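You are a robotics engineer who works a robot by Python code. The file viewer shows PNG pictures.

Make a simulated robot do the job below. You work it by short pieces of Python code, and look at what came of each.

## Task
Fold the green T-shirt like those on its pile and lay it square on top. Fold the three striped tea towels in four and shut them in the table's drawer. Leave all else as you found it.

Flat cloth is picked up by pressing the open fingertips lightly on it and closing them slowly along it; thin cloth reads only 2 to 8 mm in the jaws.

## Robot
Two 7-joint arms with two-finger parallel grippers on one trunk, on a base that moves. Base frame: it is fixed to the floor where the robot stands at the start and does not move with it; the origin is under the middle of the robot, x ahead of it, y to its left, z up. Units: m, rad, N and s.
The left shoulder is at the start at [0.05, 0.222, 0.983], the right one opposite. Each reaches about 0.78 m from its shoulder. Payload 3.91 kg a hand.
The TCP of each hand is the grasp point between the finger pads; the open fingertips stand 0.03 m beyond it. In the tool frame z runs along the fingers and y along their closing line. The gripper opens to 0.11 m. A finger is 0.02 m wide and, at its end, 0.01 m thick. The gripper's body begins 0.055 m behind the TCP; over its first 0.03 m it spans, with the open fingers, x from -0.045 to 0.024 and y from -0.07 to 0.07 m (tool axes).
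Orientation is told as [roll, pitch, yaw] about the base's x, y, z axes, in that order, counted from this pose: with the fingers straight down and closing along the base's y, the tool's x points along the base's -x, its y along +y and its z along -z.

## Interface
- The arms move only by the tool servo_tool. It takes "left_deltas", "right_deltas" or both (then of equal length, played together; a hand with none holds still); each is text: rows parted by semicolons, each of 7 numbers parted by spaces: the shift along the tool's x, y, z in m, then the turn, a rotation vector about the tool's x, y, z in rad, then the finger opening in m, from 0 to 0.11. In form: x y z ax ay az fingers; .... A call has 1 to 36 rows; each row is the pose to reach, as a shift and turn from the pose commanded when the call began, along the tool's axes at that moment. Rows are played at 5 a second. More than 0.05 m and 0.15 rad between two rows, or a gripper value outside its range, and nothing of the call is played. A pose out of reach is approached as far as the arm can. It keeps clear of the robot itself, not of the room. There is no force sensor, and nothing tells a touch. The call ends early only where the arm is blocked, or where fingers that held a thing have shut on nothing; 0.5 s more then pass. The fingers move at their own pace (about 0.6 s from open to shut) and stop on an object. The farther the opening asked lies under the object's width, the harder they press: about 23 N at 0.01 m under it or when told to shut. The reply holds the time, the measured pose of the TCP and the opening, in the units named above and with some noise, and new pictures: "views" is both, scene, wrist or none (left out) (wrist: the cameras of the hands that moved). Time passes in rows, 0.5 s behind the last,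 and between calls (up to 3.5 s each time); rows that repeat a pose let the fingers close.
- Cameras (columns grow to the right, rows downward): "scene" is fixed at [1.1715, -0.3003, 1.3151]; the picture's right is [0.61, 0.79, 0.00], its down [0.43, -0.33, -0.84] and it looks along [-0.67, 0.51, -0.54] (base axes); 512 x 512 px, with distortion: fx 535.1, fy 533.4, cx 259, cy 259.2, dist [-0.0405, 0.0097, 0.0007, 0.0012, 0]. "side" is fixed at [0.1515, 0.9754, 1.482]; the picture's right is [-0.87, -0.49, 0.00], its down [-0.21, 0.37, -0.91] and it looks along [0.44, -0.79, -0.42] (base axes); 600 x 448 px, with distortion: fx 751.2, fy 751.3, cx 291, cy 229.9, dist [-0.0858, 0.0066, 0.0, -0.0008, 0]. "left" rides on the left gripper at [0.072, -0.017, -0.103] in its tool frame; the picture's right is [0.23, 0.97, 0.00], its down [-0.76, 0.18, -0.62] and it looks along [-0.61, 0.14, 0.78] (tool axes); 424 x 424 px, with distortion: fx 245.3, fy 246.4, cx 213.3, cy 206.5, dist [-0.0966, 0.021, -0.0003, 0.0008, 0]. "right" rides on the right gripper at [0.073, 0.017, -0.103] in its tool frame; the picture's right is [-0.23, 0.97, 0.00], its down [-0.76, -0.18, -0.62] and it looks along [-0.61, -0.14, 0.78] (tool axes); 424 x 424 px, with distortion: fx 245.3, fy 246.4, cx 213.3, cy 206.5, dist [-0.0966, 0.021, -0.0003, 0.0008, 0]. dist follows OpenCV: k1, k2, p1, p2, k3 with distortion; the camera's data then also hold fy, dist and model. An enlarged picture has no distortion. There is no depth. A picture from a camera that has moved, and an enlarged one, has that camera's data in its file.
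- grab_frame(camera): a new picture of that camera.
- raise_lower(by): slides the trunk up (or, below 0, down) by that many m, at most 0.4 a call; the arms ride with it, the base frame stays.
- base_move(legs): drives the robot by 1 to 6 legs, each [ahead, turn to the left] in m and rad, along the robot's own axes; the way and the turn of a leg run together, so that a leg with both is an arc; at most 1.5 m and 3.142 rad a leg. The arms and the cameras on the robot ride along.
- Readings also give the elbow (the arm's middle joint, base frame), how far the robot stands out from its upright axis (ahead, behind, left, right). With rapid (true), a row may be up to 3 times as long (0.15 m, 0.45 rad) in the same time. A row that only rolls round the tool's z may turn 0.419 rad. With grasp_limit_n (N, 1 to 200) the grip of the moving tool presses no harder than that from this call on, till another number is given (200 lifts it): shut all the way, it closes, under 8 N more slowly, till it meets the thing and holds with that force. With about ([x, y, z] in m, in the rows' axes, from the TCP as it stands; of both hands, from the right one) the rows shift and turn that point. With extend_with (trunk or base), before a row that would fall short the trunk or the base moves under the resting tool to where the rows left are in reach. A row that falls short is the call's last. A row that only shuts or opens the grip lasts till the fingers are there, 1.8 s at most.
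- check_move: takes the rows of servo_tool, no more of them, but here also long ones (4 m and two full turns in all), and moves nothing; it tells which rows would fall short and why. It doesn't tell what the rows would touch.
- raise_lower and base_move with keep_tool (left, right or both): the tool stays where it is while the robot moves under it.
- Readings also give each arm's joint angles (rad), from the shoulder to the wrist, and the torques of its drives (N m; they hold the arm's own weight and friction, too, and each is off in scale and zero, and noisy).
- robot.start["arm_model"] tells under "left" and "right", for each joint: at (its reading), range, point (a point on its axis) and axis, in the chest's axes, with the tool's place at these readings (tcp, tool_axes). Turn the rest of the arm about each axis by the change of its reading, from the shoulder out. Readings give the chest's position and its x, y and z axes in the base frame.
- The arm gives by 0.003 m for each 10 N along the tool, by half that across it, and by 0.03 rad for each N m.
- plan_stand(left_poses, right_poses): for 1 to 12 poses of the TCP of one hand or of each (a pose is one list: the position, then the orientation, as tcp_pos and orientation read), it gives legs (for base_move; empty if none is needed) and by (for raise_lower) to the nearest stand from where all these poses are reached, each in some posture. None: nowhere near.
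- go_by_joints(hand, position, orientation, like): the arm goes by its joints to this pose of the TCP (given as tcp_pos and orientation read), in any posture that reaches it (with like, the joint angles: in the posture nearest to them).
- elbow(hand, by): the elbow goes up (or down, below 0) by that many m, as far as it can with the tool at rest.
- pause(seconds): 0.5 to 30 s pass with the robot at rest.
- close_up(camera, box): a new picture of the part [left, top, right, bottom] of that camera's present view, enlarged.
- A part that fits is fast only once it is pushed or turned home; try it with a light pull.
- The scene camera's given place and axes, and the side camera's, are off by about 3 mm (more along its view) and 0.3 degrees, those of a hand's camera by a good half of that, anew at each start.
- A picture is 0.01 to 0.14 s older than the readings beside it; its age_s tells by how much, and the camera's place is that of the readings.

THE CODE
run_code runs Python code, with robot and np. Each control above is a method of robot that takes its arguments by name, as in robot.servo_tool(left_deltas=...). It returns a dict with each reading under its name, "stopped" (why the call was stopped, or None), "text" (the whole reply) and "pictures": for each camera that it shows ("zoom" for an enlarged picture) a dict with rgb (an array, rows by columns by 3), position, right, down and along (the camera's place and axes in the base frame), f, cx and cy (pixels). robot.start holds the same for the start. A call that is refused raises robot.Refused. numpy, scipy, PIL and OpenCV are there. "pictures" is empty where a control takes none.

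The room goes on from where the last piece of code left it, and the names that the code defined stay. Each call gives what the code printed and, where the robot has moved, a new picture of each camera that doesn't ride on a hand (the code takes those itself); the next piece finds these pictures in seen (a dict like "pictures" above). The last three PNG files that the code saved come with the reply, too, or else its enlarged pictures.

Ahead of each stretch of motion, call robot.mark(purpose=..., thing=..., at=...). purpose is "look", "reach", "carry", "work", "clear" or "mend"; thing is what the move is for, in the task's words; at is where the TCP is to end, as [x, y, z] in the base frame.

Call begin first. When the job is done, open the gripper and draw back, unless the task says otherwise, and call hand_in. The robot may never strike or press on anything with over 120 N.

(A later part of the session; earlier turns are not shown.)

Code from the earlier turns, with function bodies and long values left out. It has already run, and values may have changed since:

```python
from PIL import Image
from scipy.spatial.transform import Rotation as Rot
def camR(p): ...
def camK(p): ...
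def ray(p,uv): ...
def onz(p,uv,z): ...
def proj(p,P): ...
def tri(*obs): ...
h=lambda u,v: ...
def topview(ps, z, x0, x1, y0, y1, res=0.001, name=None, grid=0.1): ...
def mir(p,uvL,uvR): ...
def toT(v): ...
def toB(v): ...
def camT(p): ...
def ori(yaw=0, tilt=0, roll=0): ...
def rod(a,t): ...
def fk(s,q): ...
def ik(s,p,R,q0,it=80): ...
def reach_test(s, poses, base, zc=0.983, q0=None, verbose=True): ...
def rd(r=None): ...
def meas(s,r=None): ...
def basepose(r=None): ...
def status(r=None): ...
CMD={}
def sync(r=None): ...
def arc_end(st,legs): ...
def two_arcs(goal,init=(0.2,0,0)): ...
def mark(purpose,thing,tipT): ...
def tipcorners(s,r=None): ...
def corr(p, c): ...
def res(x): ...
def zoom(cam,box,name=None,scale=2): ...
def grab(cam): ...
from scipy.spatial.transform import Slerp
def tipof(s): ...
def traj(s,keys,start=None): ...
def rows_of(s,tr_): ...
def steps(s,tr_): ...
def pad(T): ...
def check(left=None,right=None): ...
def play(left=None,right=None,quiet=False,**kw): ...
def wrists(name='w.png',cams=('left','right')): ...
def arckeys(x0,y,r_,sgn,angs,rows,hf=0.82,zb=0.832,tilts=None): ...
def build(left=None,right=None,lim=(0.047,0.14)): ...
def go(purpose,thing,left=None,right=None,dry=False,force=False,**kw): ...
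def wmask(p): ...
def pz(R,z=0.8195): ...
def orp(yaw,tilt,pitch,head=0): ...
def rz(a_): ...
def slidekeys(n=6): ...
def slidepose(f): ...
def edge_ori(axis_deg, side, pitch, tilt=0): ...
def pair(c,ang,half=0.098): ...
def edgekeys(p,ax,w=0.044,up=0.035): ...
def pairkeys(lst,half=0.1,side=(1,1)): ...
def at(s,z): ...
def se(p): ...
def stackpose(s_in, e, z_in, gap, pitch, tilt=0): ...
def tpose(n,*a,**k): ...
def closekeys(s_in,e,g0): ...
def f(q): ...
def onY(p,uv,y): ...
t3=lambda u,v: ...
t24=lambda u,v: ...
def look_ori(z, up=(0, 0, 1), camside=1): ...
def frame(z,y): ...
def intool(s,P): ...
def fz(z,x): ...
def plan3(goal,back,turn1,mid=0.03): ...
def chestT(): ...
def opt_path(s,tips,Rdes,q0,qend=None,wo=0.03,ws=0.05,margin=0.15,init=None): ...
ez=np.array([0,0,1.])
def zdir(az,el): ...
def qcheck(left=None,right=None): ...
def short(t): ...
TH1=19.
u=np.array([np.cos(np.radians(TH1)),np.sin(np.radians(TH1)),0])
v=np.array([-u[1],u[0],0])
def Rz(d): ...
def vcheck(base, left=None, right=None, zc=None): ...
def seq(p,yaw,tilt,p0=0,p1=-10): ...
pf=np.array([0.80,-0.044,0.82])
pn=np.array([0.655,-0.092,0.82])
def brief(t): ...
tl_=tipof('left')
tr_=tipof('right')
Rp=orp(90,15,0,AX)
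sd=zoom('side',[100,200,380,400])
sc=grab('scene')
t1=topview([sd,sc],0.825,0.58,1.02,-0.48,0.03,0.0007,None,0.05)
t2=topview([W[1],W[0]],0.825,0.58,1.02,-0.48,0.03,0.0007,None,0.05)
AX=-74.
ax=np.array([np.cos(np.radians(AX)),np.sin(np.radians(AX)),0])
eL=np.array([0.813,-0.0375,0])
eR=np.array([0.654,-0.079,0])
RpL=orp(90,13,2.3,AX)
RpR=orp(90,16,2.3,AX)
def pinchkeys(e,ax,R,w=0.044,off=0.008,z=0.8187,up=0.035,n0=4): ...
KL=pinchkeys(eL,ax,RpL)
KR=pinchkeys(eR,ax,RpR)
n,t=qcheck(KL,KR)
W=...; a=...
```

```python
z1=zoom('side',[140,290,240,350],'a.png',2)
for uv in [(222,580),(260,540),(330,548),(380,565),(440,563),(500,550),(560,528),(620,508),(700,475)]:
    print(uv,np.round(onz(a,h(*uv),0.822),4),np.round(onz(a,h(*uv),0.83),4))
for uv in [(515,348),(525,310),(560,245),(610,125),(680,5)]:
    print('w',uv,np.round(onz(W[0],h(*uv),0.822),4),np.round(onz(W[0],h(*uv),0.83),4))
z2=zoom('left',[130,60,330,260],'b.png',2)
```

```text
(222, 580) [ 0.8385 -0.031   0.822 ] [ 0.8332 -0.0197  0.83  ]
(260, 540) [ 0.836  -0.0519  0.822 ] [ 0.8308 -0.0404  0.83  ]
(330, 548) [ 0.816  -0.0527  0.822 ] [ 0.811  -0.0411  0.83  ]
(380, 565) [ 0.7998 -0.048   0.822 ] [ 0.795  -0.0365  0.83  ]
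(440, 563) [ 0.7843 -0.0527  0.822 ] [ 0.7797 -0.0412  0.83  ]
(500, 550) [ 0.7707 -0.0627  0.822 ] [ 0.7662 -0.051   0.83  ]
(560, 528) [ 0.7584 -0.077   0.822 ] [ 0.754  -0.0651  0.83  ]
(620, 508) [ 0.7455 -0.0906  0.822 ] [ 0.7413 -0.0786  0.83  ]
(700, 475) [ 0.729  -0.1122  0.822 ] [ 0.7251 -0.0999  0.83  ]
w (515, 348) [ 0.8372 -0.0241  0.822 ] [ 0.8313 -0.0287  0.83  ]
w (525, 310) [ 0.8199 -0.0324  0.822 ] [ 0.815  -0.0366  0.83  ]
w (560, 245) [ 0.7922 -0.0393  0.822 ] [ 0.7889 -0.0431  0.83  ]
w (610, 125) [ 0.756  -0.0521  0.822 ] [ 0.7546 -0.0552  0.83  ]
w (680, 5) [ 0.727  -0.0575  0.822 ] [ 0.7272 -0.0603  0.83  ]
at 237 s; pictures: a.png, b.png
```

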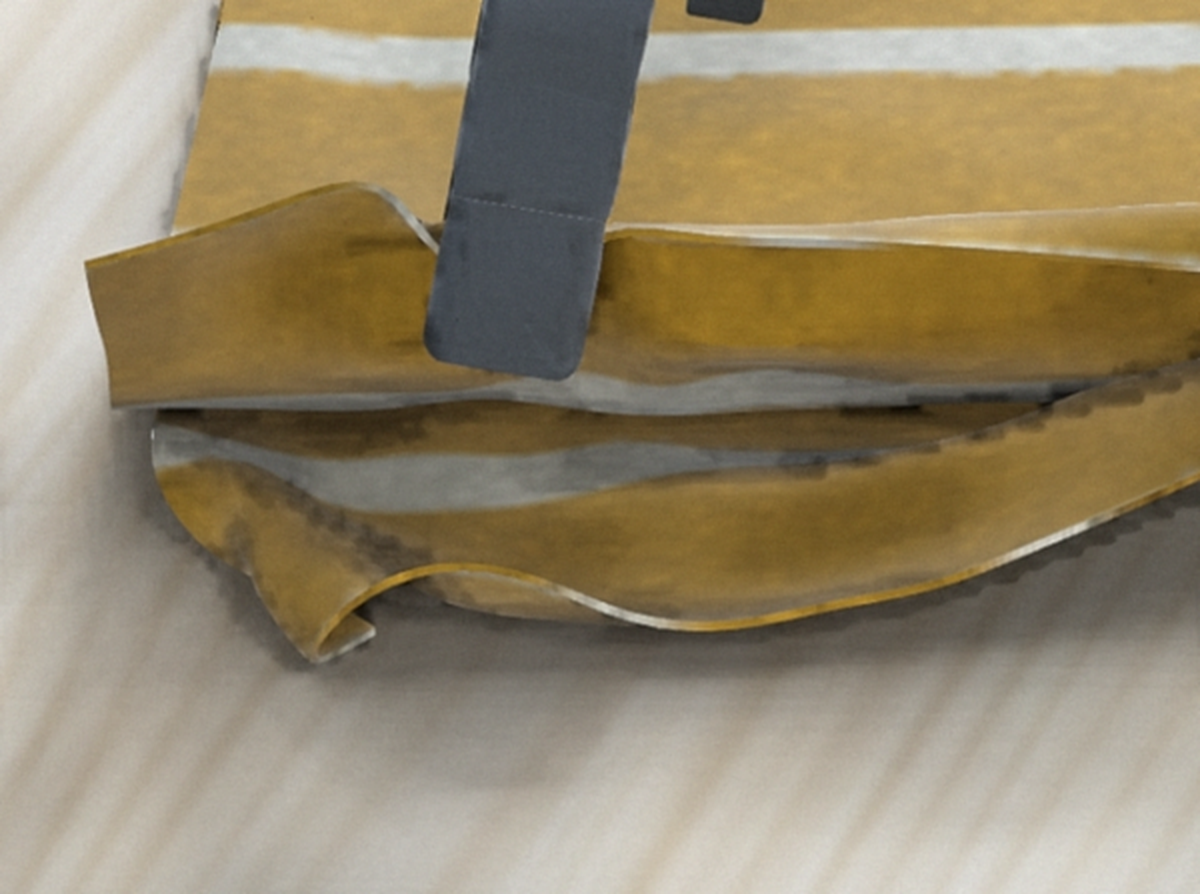

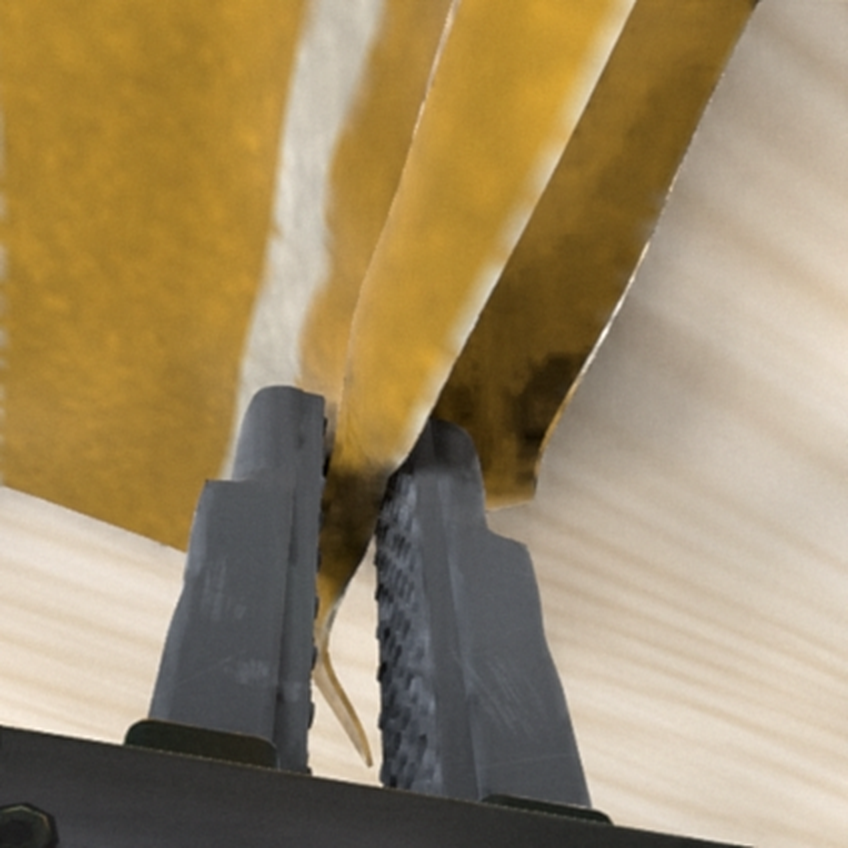

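```python
eL=np.array([0.789,-0.0435,0]);w=0.05
RpL=orp(90,4,3.0,AX);RpR=orp(90,22,2.3,AX)
p=eL+ax*(w/2-0.013)+ez*pz(RpL,0.8187)
t0=tipof('left')
KL=[(3,t0-ax*0.02+ez*0.003,None,w),(3,p+ez*0.034,RpL,w),(4,p,None,w)]+edgekeys(p,ax,w,0.035)[1:]
KR=[(3,None,None,None),(3,None,RpR,None)]
n,t=qcheck(KL,KR);print(n,short(t))
if 'every row' in t:
    go('mend','yellow tea towel',KL,KR)
    a=zoom('side',[130,240,330,390],'a.png',2); W=wrists()
```

```text
22 every row is in reach
rows 22 {'left': array([0.017, 0.064]), 'right': array([0.001, 0.043])}
every row is in reach
left tip [ 0.7985 -0.0763  0.8543] yaw/tilt/roll [16.4  4.  -3.1] w 0.0031 q [ 1.75  0.7  -2.06  1.77 -1.57  1.11 -1.78] elb [0.63 0.15 1.18]
right tip [ 0.6639 -0.1103  0.8564] yaw/tilt/roll [16.8 22.  -2.6] w 0.0055 q [ 1.65 -0.25 -1.92  1.74 -1.95  1.31 -1.35] elb [ 0.66 -0.38  1.16]
t 241.8 base [ 0.3362 -0.2427 -1.1552] chest z 1.1491 stopped: None
lag {'left': array([ 0.0001, -0.0001, -0.0001]), 'right': array([ 0.0008,  0.0005, -0.    ])}
at 242 s; pictures: scene, side, a.png, w.png
```

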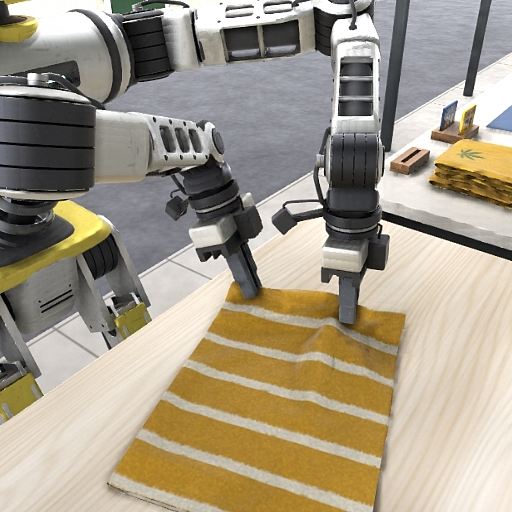

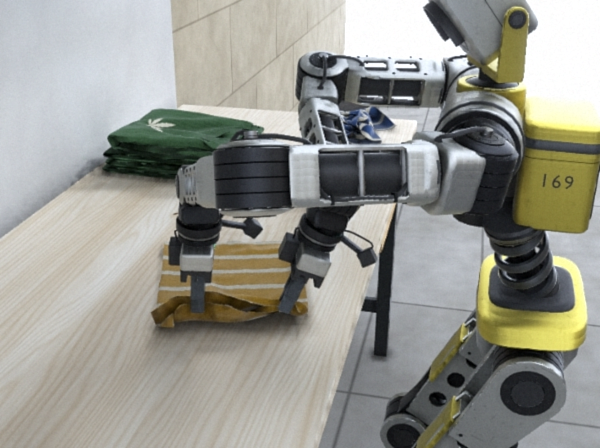

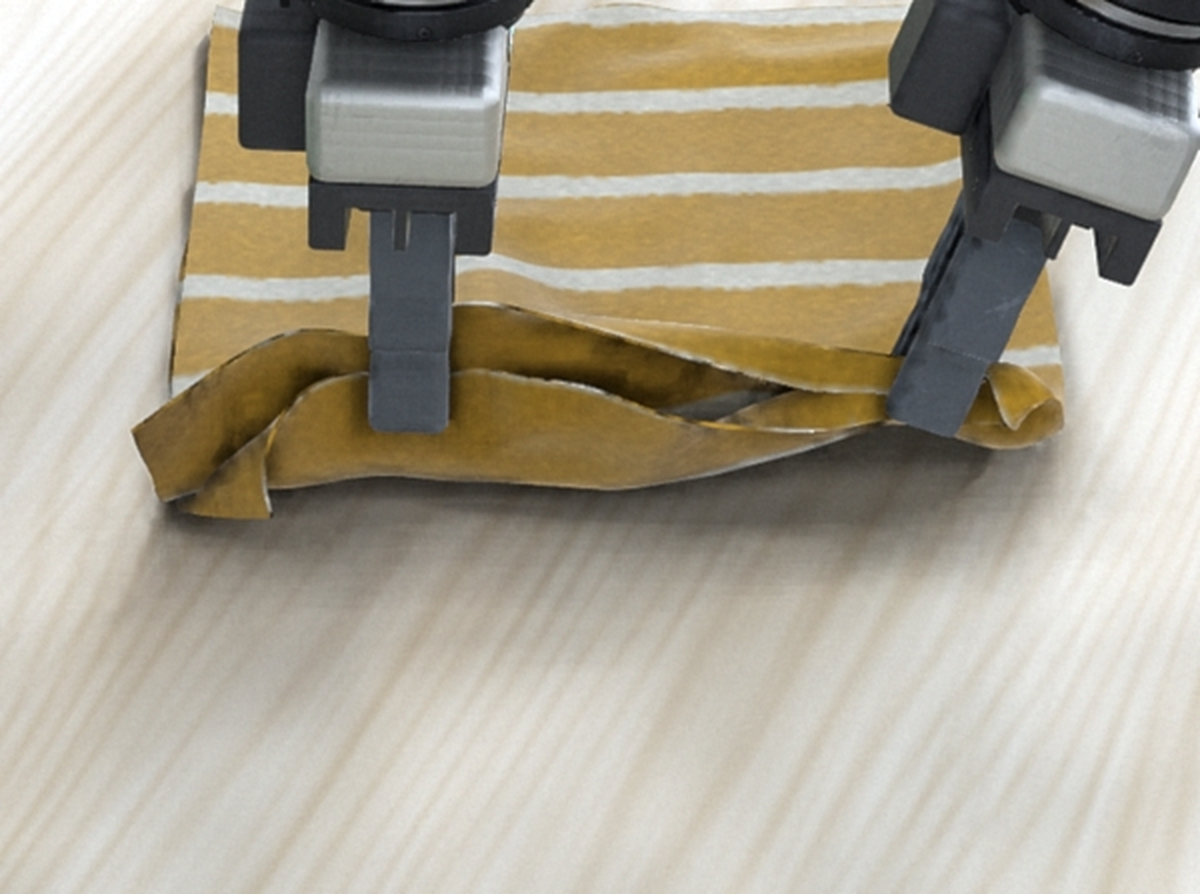

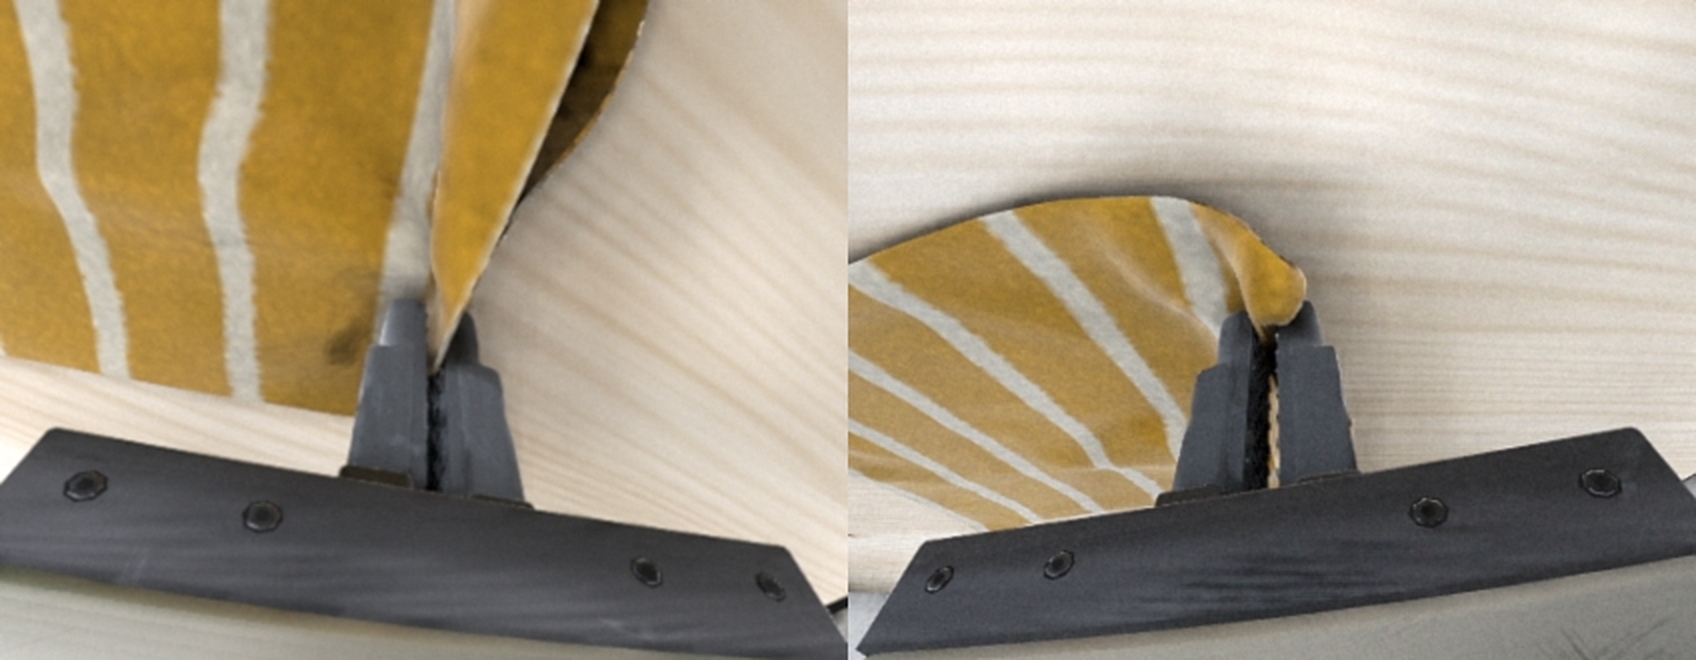

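```python
def foldarc(s,end,R1,H=0.115,ns=(3,3,3,3,3)):
    a_=tipof(s);b_=np.array(end,float);R0_=CMD[s][1];sl=Slerp([0,1],Rot.from_matrix([R0_,R1]));K=[]
    for n,(f,hh) in zip(ns,[(0.17,0.72),(0.45,1.0),(0.72,0.8),(0.93,0.3),(1,0)]):
        p=a_+(b_-a_)*f;p[2]=b_[2]+H*hh;K.append((n,p,sl(min(1,f*1.1)).as_matrix(),None))
    return K
for tl,pt in [(10,-5),(10,0),(10,5),(10,10),(12,12)]:
    KL=foldarc('left',(0.885,-0.347,0.833),orp(90,tl,pt,AX));KR=foldarc('right',(0.749,-0.396,0.834),orp(90,tl+16,pt-5,AX))
    n,t=qcheck(KL,KR);print(tl,pt,n,brief(short(t)))
    if 'every row' in t:
        go('work','yellow tea towel',KL,KR)
        a=zoom('side',[130,190,350,355],'a.png',2); b=zoom('scene',[60,250,460,512],'b.png',2);W=wrists();break
```

```text
10 -5 15 left hand would fall short: row 14..15 (row 14: joint 2 at its end; short by 0.013 m and 0.0 rad
10 0 15 every row is in reach
rows 15 {'left': array([0.032, 0.012]), 'right': array([0.033, 0.015])}
every row is in reach
left tip [ 0.8851 -0.347   0.8332] yaw/tilt/roll [16.1  9.8 -0. ] w 0.0031 q [ 1.48 -0.38 -1.98  0.48 -1.44  1.25 -1.94] elb [ 0.65 -0.16  1.12]
right tip [ 0.7503 -0.3961  0.8337] yaw/tilt/roll [13.7 25.9  5.3] w 0.0057 q [ 1.62  0.88 -2.09  2.17 -2.27  0.9  -1.85] elb [ 0.58 -0.69  1.15]
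t 245.6 base [ 0.3362 -0.2427 -1.1552] chest z 1.1484 stopped: None
lag {'left': array([0.0002, 0.0001, 0.0003]), 'right': array([ 0.0013, -0.0001, -0.0003])}
at 246 s; pictures: scene, side, a.png, b.png, w.png
```

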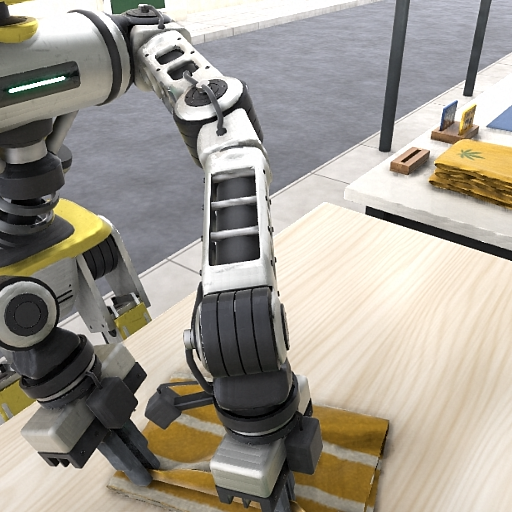

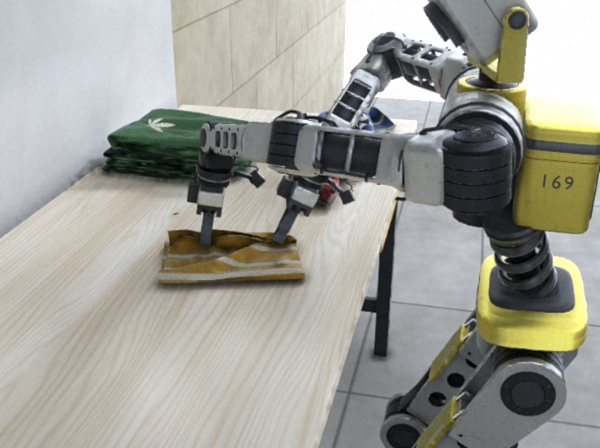

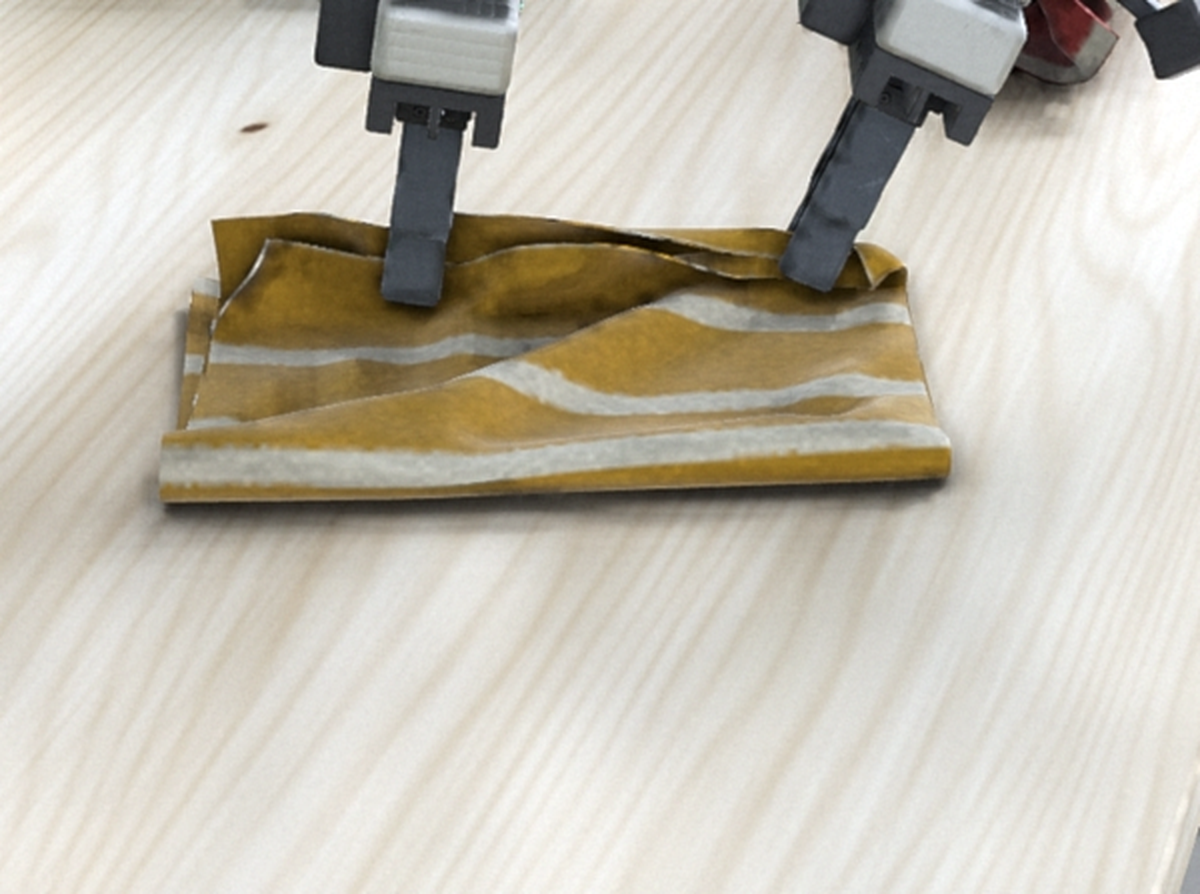

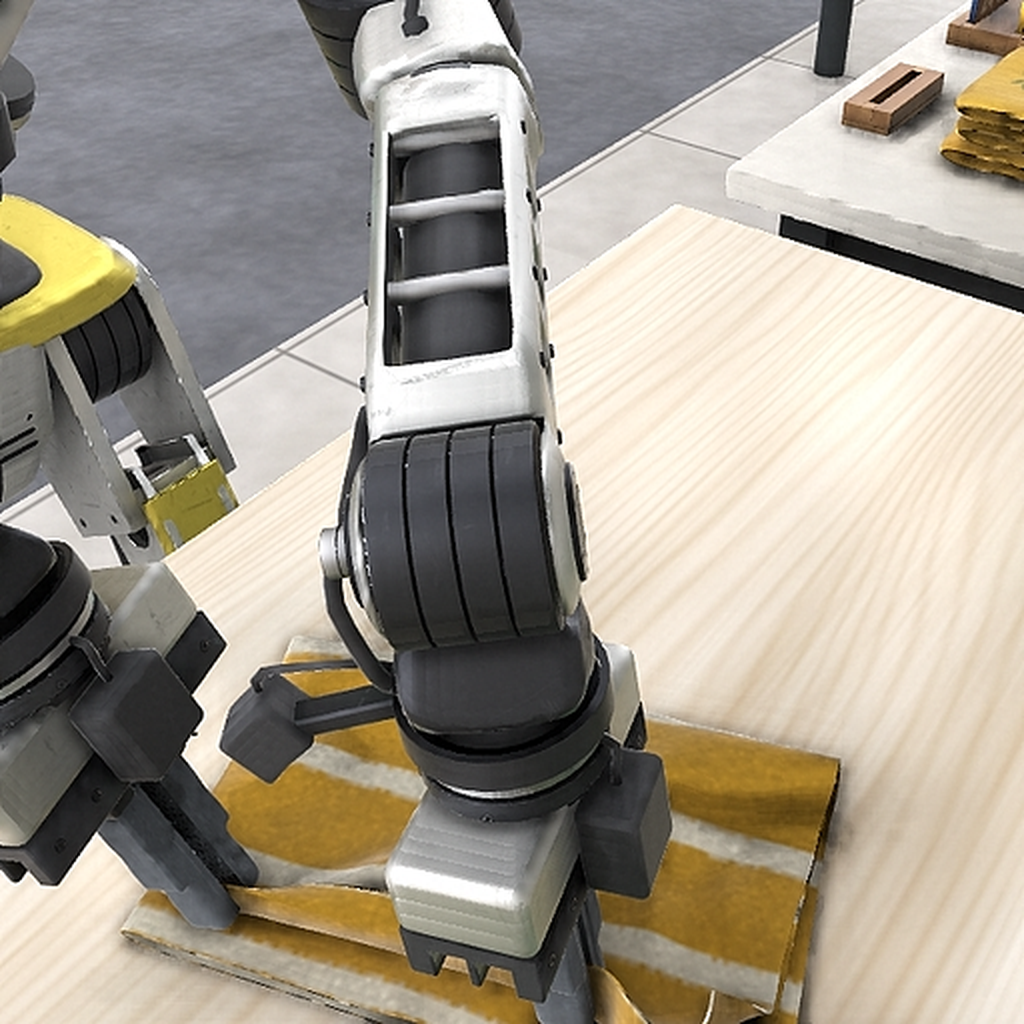

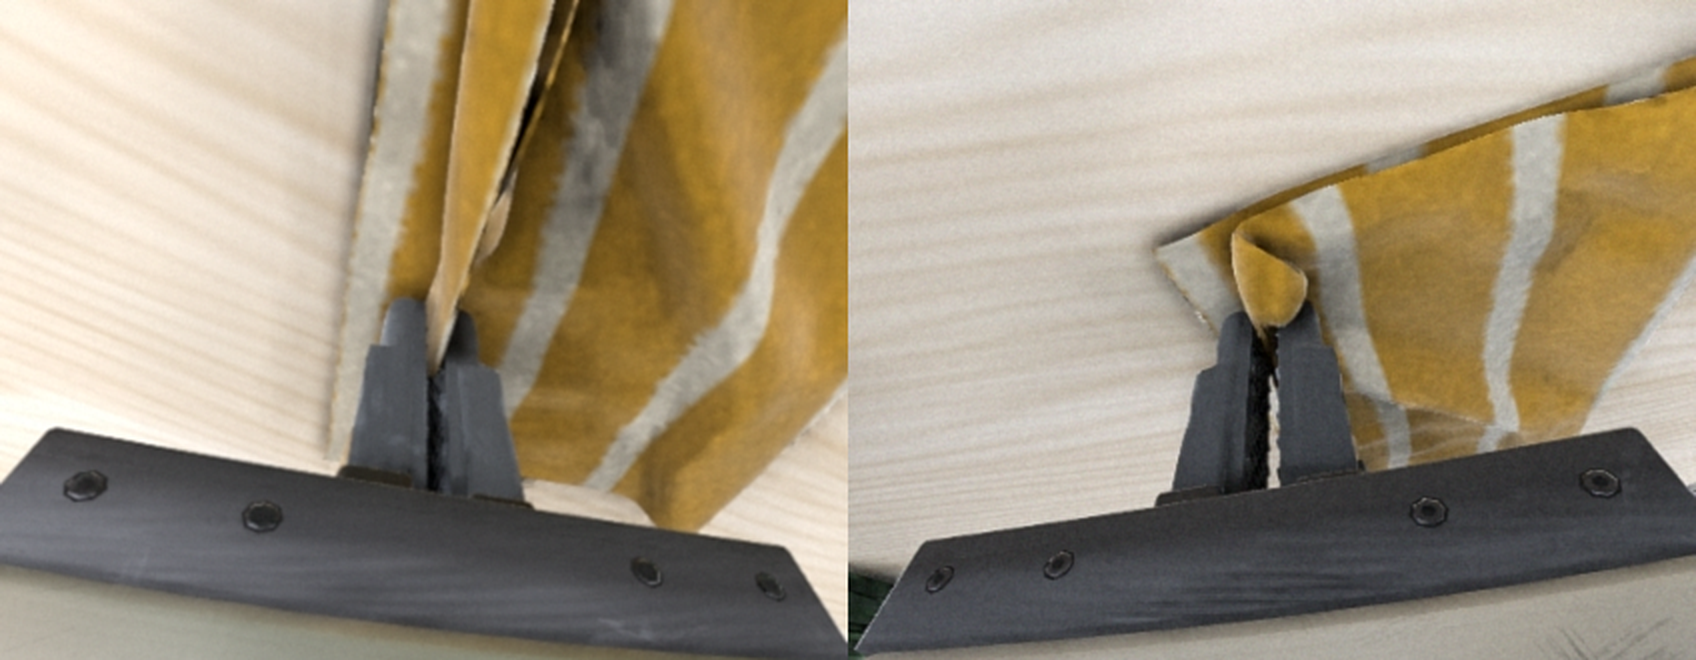

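```python
tl_=tipof('left');tr_=tipof('right')
KL=[(2,tl_+ax*0.009,orp(90,12,4,AX),0.022),(4,tl_+ax*0.048-ez*0.001,orp(90,16,14,AX),0.022),(3,tl_+ax*0.055+ez*0.04,orp(90,16,16,AX),0.03),(7,np.array([0.74,-0.27,0.98]),orp(95,8,8,AX),0.044)]
KR=[(2,tr_+ax*0.008,None,0.022),(4,tr_+ax*0.042-ez*0.001,orp(90,26,0,AX),0.022),(3,tr_+ax*0.06+ez*0.04,None,0.03),(7,np.array([0.64,-0.56,1.0]),orp(70,15,0,AX),0.044)]
n,t=qcheck(KL,KR);print(n,brief(short(t)))
if 'every row' in t:
    go('clear','yellow tea towel',KL,KR)
    a=zoom('side',[130,190,350,355],'a.png',2); b=zoom('scene',[60,250,460,512],'b.png',2);W=wrists()
print(rd()['text'])
```

```text
17 every row is in reach
rows 17 {'left': array([0.041, 0.052]), 'right': array([0.035, 0.061])}
every row is in reach
left tip [ 0.7403 -0.27    0.9805] yaw/tilt/roll [22.2  7.5 -8.3] w 0.0445 q [ 2.    0.24 -1.87  1.82 -1.38  1.21 -1.22] elb [0.66 0.03 1.26]
right tip [ 0.6406 -0.5601  0.9997] yaw/tilt/roll [-4.  15.  -0.1] w 0.0439 q [ 2.2   1.57 -1.9   2.46 -1.55  1.6  -2.2 ] elb [ 0.39 -0.76  1.16]
t 249.6 base [ 0.3362 -0.2427 -1.1552] chest z 1.1485 stopped: None
lag {'left': array([0.0001, 0.0001, 0.0004]), 'right': array([ 0.0006,  0.    , -0.0003])}
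time: 249.6
left_tcp_pos: [0.7795, -0.0647, 1.0099]
left_orientation: [-0.145, -0.131, 0.653]
left_width: 0.0445
left_joint angles: [2.0, 0.244, -1.868, 1.819, -1.379, 1.21, -1.222]
left_joint torques: [11.74, 0.87, 5.45, -2.61, -0.11, -0.11, 0.0]
left_elbow: [0.63, 0.198, 1.265]
right_tcp_pos: [0.7577, -0.3733, 1.0287]
right_orientation: [-0.002, -0.262, 0.197]
right_width: 0.0439
right_joint angles: [2.197, 1.569, -1.899, 2.463, -1.55, 1.602, -2.204]
right_joint torques: [5.73, -5.43, 4.14, -0.32, -0.14, -0.09, 0.07]
right_elbow: [0.578, -0.634, 1.155]
left joints allow a turn about the tool's z of: [1.745, -4.712]
right joints allow a turn about the tool's z of: [5.061, -0.698]
trunk travel left (down, up): [-0.391, 0.092]
robot x, y, heading: [0.3882, -0.1457, 0.246]
stands out: [0.44, 0.29, 0.33, 0.58]
chest position: [0.386, -0.1456, 1.1485]
chest axes: [[0.9708, 0.2397, -0.0001], [-0.2397, 0.9708, 0.0], [0.0001, 0.0, 1.0]]
at 250 s; pictures: scene, side, a.png, b.png, w.png
```

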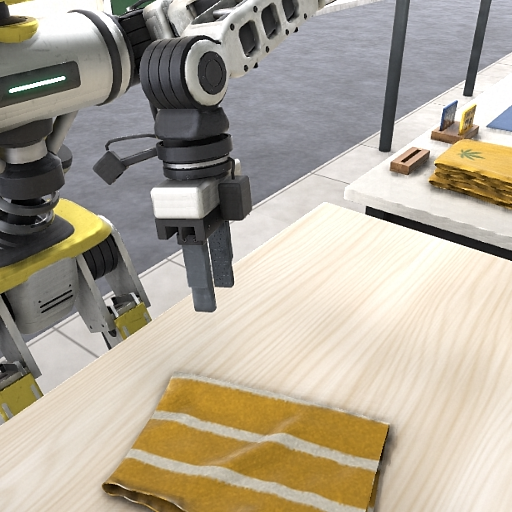

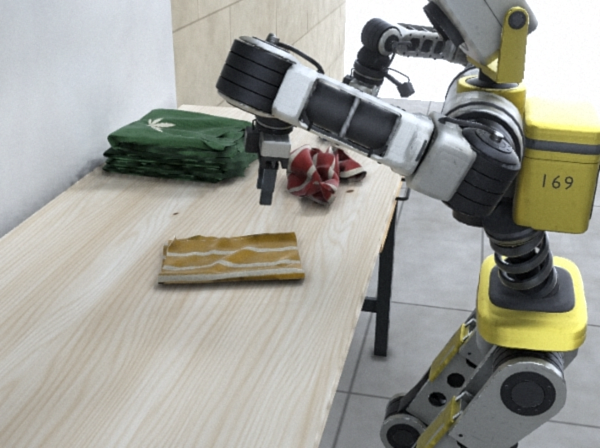

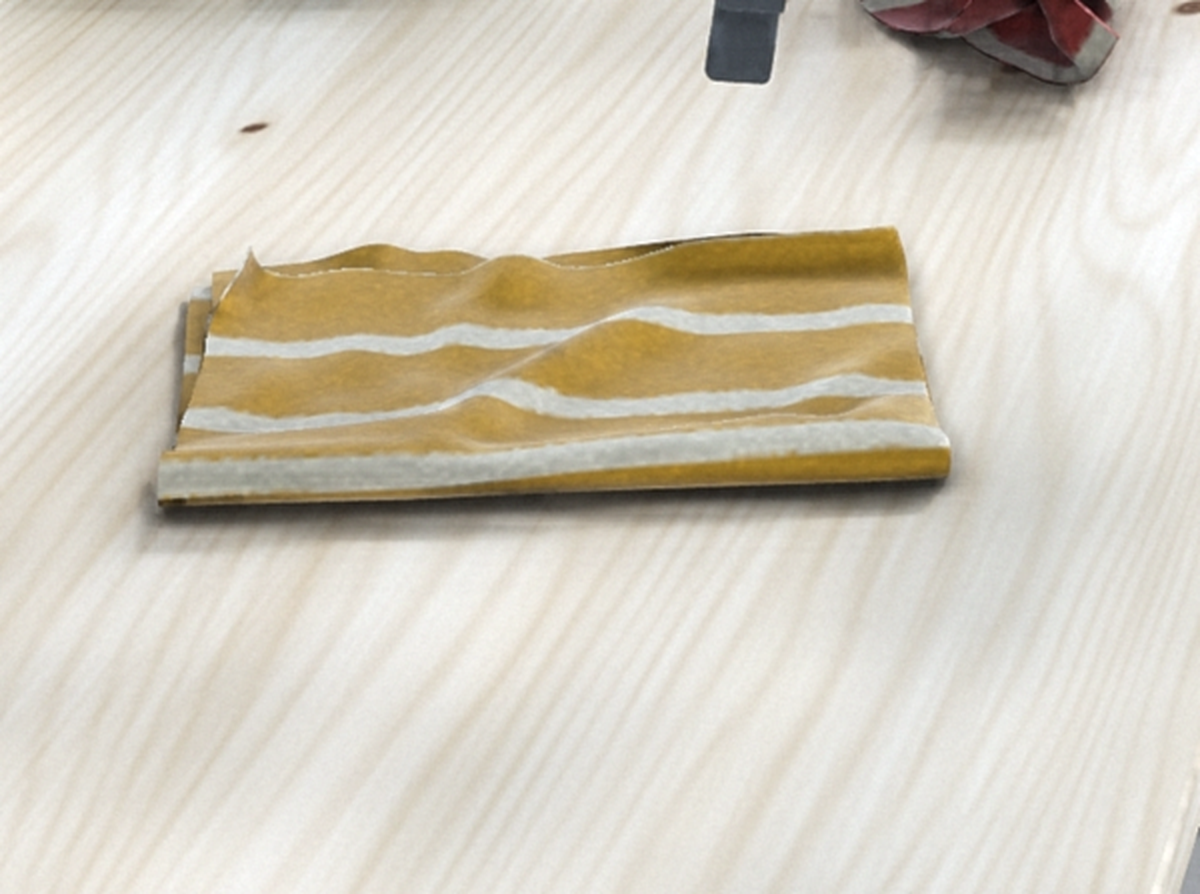

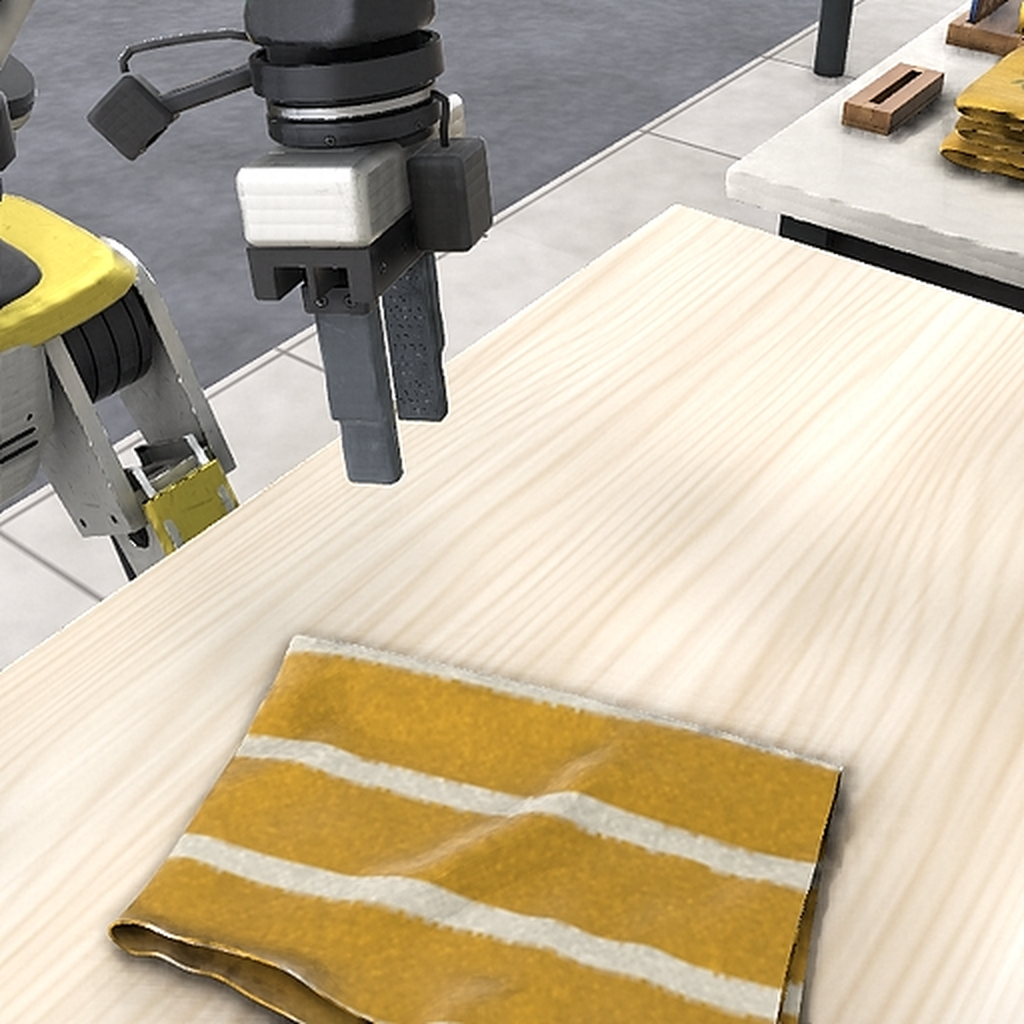

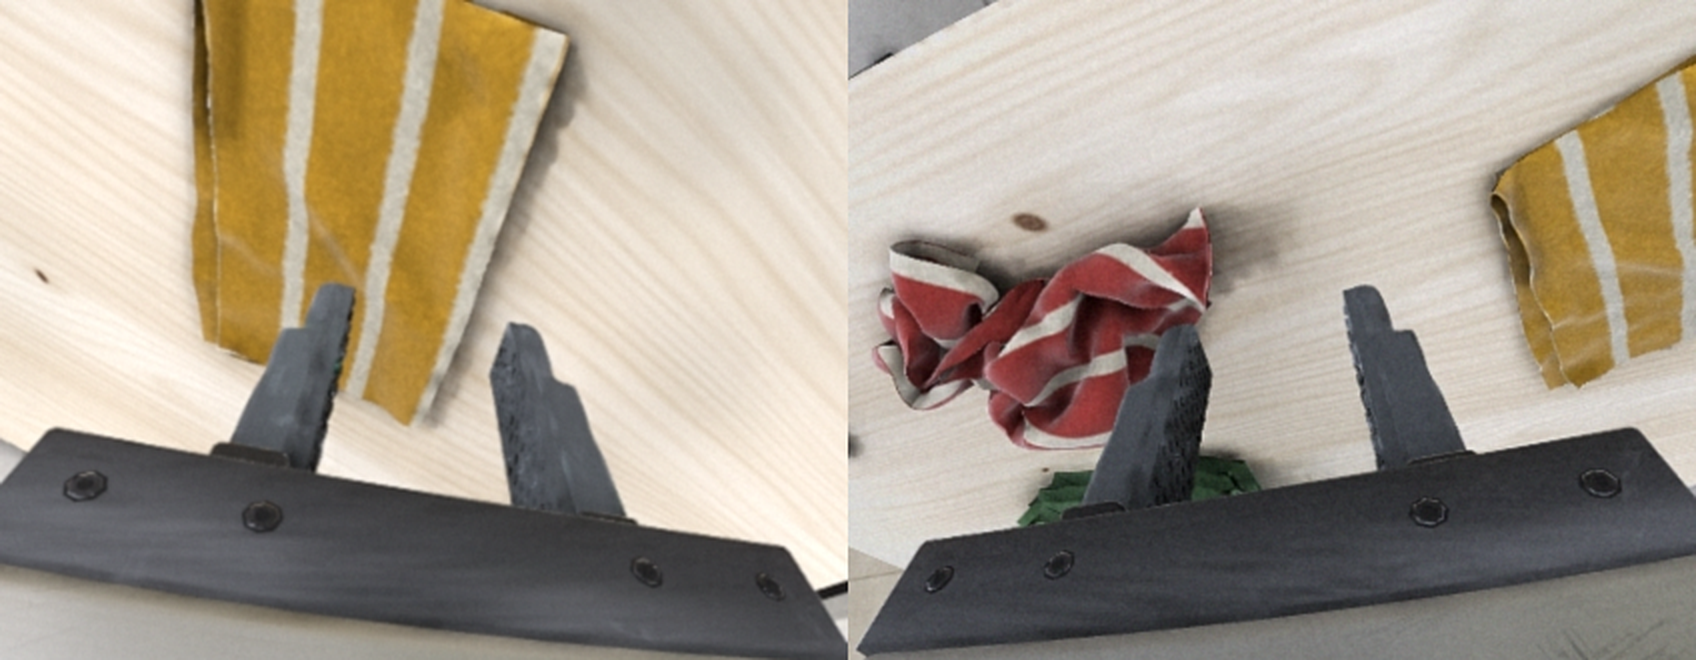

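```python
for p_ in W: p_['mask']=wmask(p_) if not isinstance(wmask(p_),dict) else wmask(p_)['mask']
Wy=W;ay=a;by=b
Rh=orp(-90,22,32)
HB=np.array([0.535,-0.945,0.743])
print(brief(vcheck(basepose(),None,[(np.array([0.56,-0.76,0.98]),orp(-50,18,15)),(HB-0.12*Rh[:,2],Rh),(HB+0.012*Rh[:,2],Rh),(HB+[-0.1,0,0],Rh),(HB+[-0.2,0,0],Rh),(HB+[-0.3,0,0],orp(-90,22,15)),(HB+[-0.36,0,0],orp(-90,22,5))])))
KR=[(6,np.array([0.55,-0.76,0.98]),orp(-50,18,15),0.036),(6,HB-0.11*Rh[:,2],Rh,0.03)]
n,t=qcheck(None,KR);print(n,brief(short(t)))
if 'every row' in t:
    go('reach',"table's drawer",None,KR)
    a=zoom('side',[370,150,450,270],'a.png',1.5); p1=grab('right');Image.fromarray(p1['rgb']).resize((1272,1272),Image.LANCZOS).save('w.png')
```

```text
every row is in reach
15 every row is in reach
rows 15 {'right': array([0.042, 0.128])}
every row is in reach
left tip [ 0.7402 -0.2701  0.9801] yaw/tilt/roll [22.2  7.5 -8.3] w 0.0445 q [ 2.    0.24 -1.87  1.82 -1.38  1.21 -1.22] elb [0.66 0.03 1.27]
right tip [ 0.4814 -0.9037  0.8286] yaw/tilt/roll [-102.2   18.5   33.9] w 0.0291 q [ 1.82  2.5  -2.07  1.85 -1.93  0.63 -2.  ] elb [ 0.16 -0.65  1.08]
t 253.1 base [ 0.3362 -0.2427 -1.1552] chest z 1.1498 stopped: None
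lag {'right': array([ 0.0005,  0.0001, -0.0009])}
at 253 s; pictures: scene, side, a.png, w.png
```

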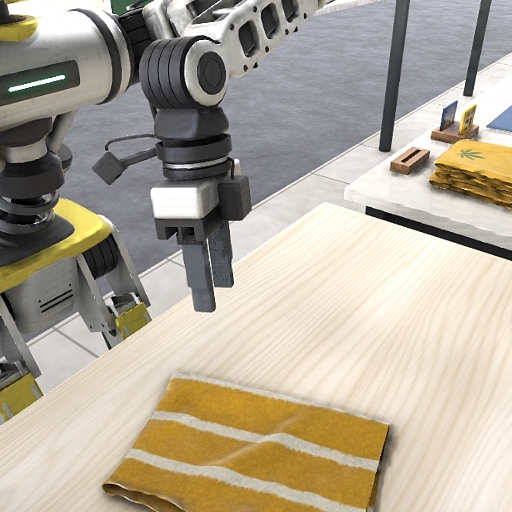

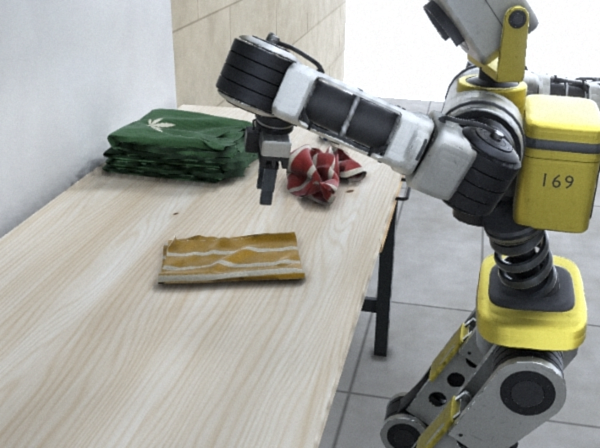

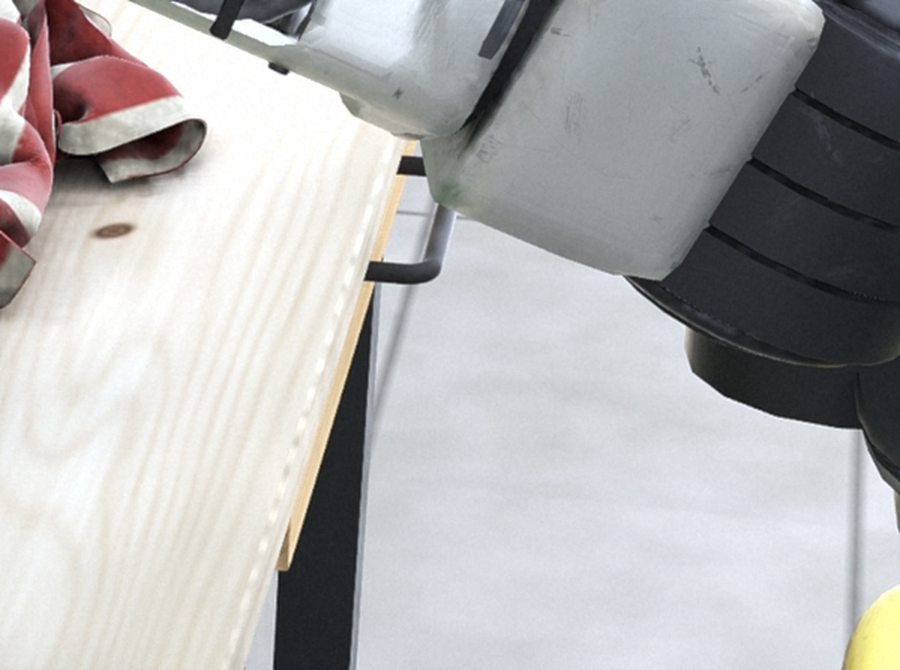

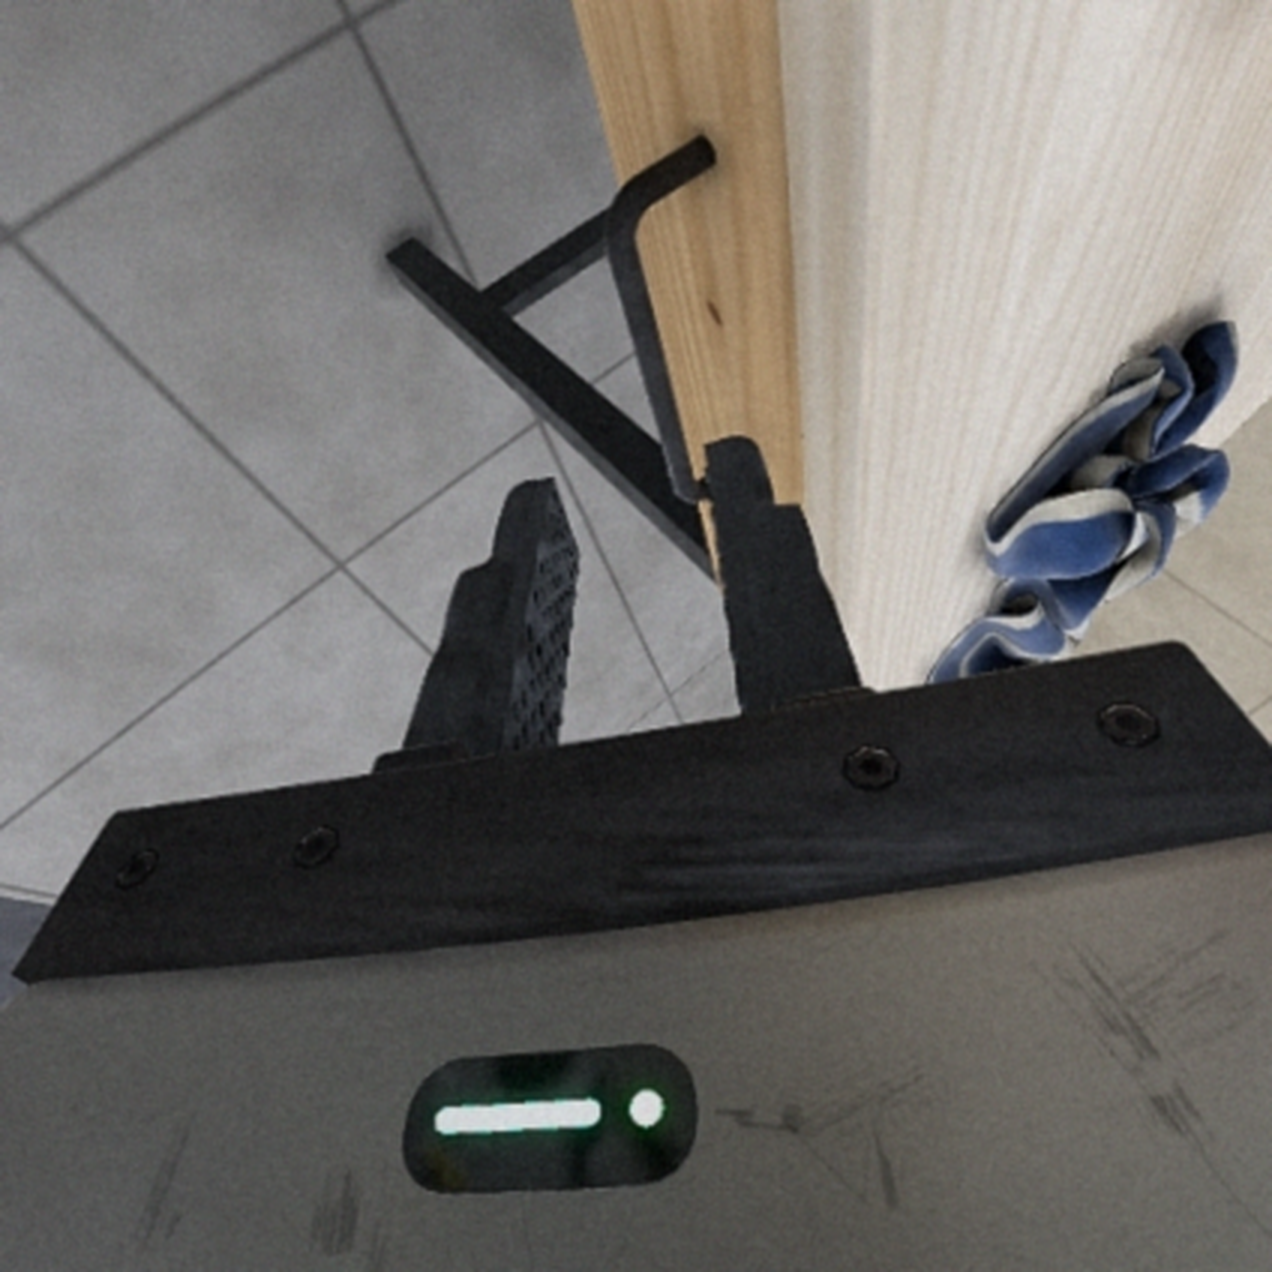

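```python
def sc_(u_,v_,s): return ((u_+0.5)/s-0.5,(v_+0.5)/s-0.5)
c=tri((a,sc_(431,270,1.5)),(p1,sc_(623,212,3)));print('corner',c)
c=c[0] if isinstance(c,tuple) else c
zb=c[2]
for uv in [(706,151),(665,178),(622,240),(650,370),(682,485),(700,492)]:print(uv,np.round(onz(p1,sc_(*uv,3),zb),4))
for uv in [(370,271),(400,272),(436,255),(445,210),(410,165)]:print('s',uv,np.round(onz(a,sc_(*uv,1.5),zb),4))
def onX(p,uv,X):
    A=onz(p,uv,0.0);o=np.array(p['position']);d=A-o;return o+d*(X-o[0])/d[0]
for uv in [(573,0),(650,290),(718,585)]:print('front bottom',np.round(onX(p1,sc_(*uv,3),0.57),4))
for uv in [(778,0),(803,480),(868,0),(862,400)]:print('top edge',np.round(onX(p1,sc_(*uv,3),0.556),4))
print('front lower left',np.round(onX(a,sc_(288,570,1.5),0.57),4))
```

```text
corner (array([ 0.5419, -0.9076,  0.7369]), [0.0005, 0.0005])
(706, 151) [ 0.5745 -0.9055  0.7369]
(665, 178) [ 0.5587 -0.9058  0.7369]
(622, 240) [ 0.5398 -0.9155  0.7369]
(650, 370) [ 0.5374 -0.9656  0.7369]
(682, 485) [ 0.5379 -1.0308  0.7369]
(700, 492) [ 0.5456 -1.0429  0.7369]
s (370, 271) [ 0.5688 -0.899   0.7369]
s (400, 272) [ 0.5552 -0.9011  0.7369]
s (436, 255) [ 0.5411 -0.9257  0.7369]
s (445, 210) [ 0.5427 -0.9835  0.7369]
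s (410, 165) [ 0.5654 -1.0393  0.7369]
front bottom [ 0.57   -0.8711  0.6881]
front bottom [ 0.57   -0.9743  0.6913]
front bottom [ 0.57   -1.2102  0.6877]
top edge [ 0.556  -0.8493  0.7935]
top edge [ 0.556  -0.9959  0.7929]
top edge [ 0.556  -0.8454  0.8163]
top edge [ 0.556  -0.9397  0.8183]
front lower left [ 0.57   -0.6328  0.7121]
at 253 s; pictures: none, as the robot has not moved
```

```python
HB=np.array([0.539,-0.962,0.738]);Rh=orp(-90,22,52);g=HB+0.016*Rh[:,2]
KR=[(4,g-0.055*Rh[:,2],Rh,0.027),(5,g,None,0.027)]
pull=[(g,Rh)]+[(HB+[-d,0,0]+0.016*orp(-90,22,pt)[:,2],orp(-90,22,pt)) for d,pt in [(0.1,48),(0.2,40),(0.3,30)]]
print(brief(vcheck(basepose(),None,pull)))
n,t=qcheck(None,KR);print(n,brief(short(t)))
if 'every row' in t:
    go('reach',"table's drawer",None,KR)
    p1=grab('right');Image.fromarray(p1['rgb'][:300]).resize((1272,900),Image.LANCZOS).save('w.png')
```

```text
every row is in reach
9 every row is in reach
rows 9 {'right': array([0.03 , 0.104])}
every row is in reach
left tip [ 0.7401 -0.2702  0.9801] yaw/tilt/roll [22.2  7.5 -8.3] w 0.0445 q [ 2.    0.24 -1.87  1.82 -1.38  1.21 -1.22] elb [0.66 0.03 1.26]
right tip [ 0.5513 -0.9676  0.7283] yaw/tilt/roll [-107.8   13.2   54.1] w 0.026 q [ 2.48  2.46 -2.38  1.15 -1.24  0.48 -3.  ] elb [ 0.25 -0.66  0.96]
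t 255.2 base [ 0.3362 -0.2427 -1.1552] chest z 1.149 stopped: None
lag {'right': array([ 0.0006,  0.0004, -0.0006])}
at 255 s; pictures: scene, side, w.png
```

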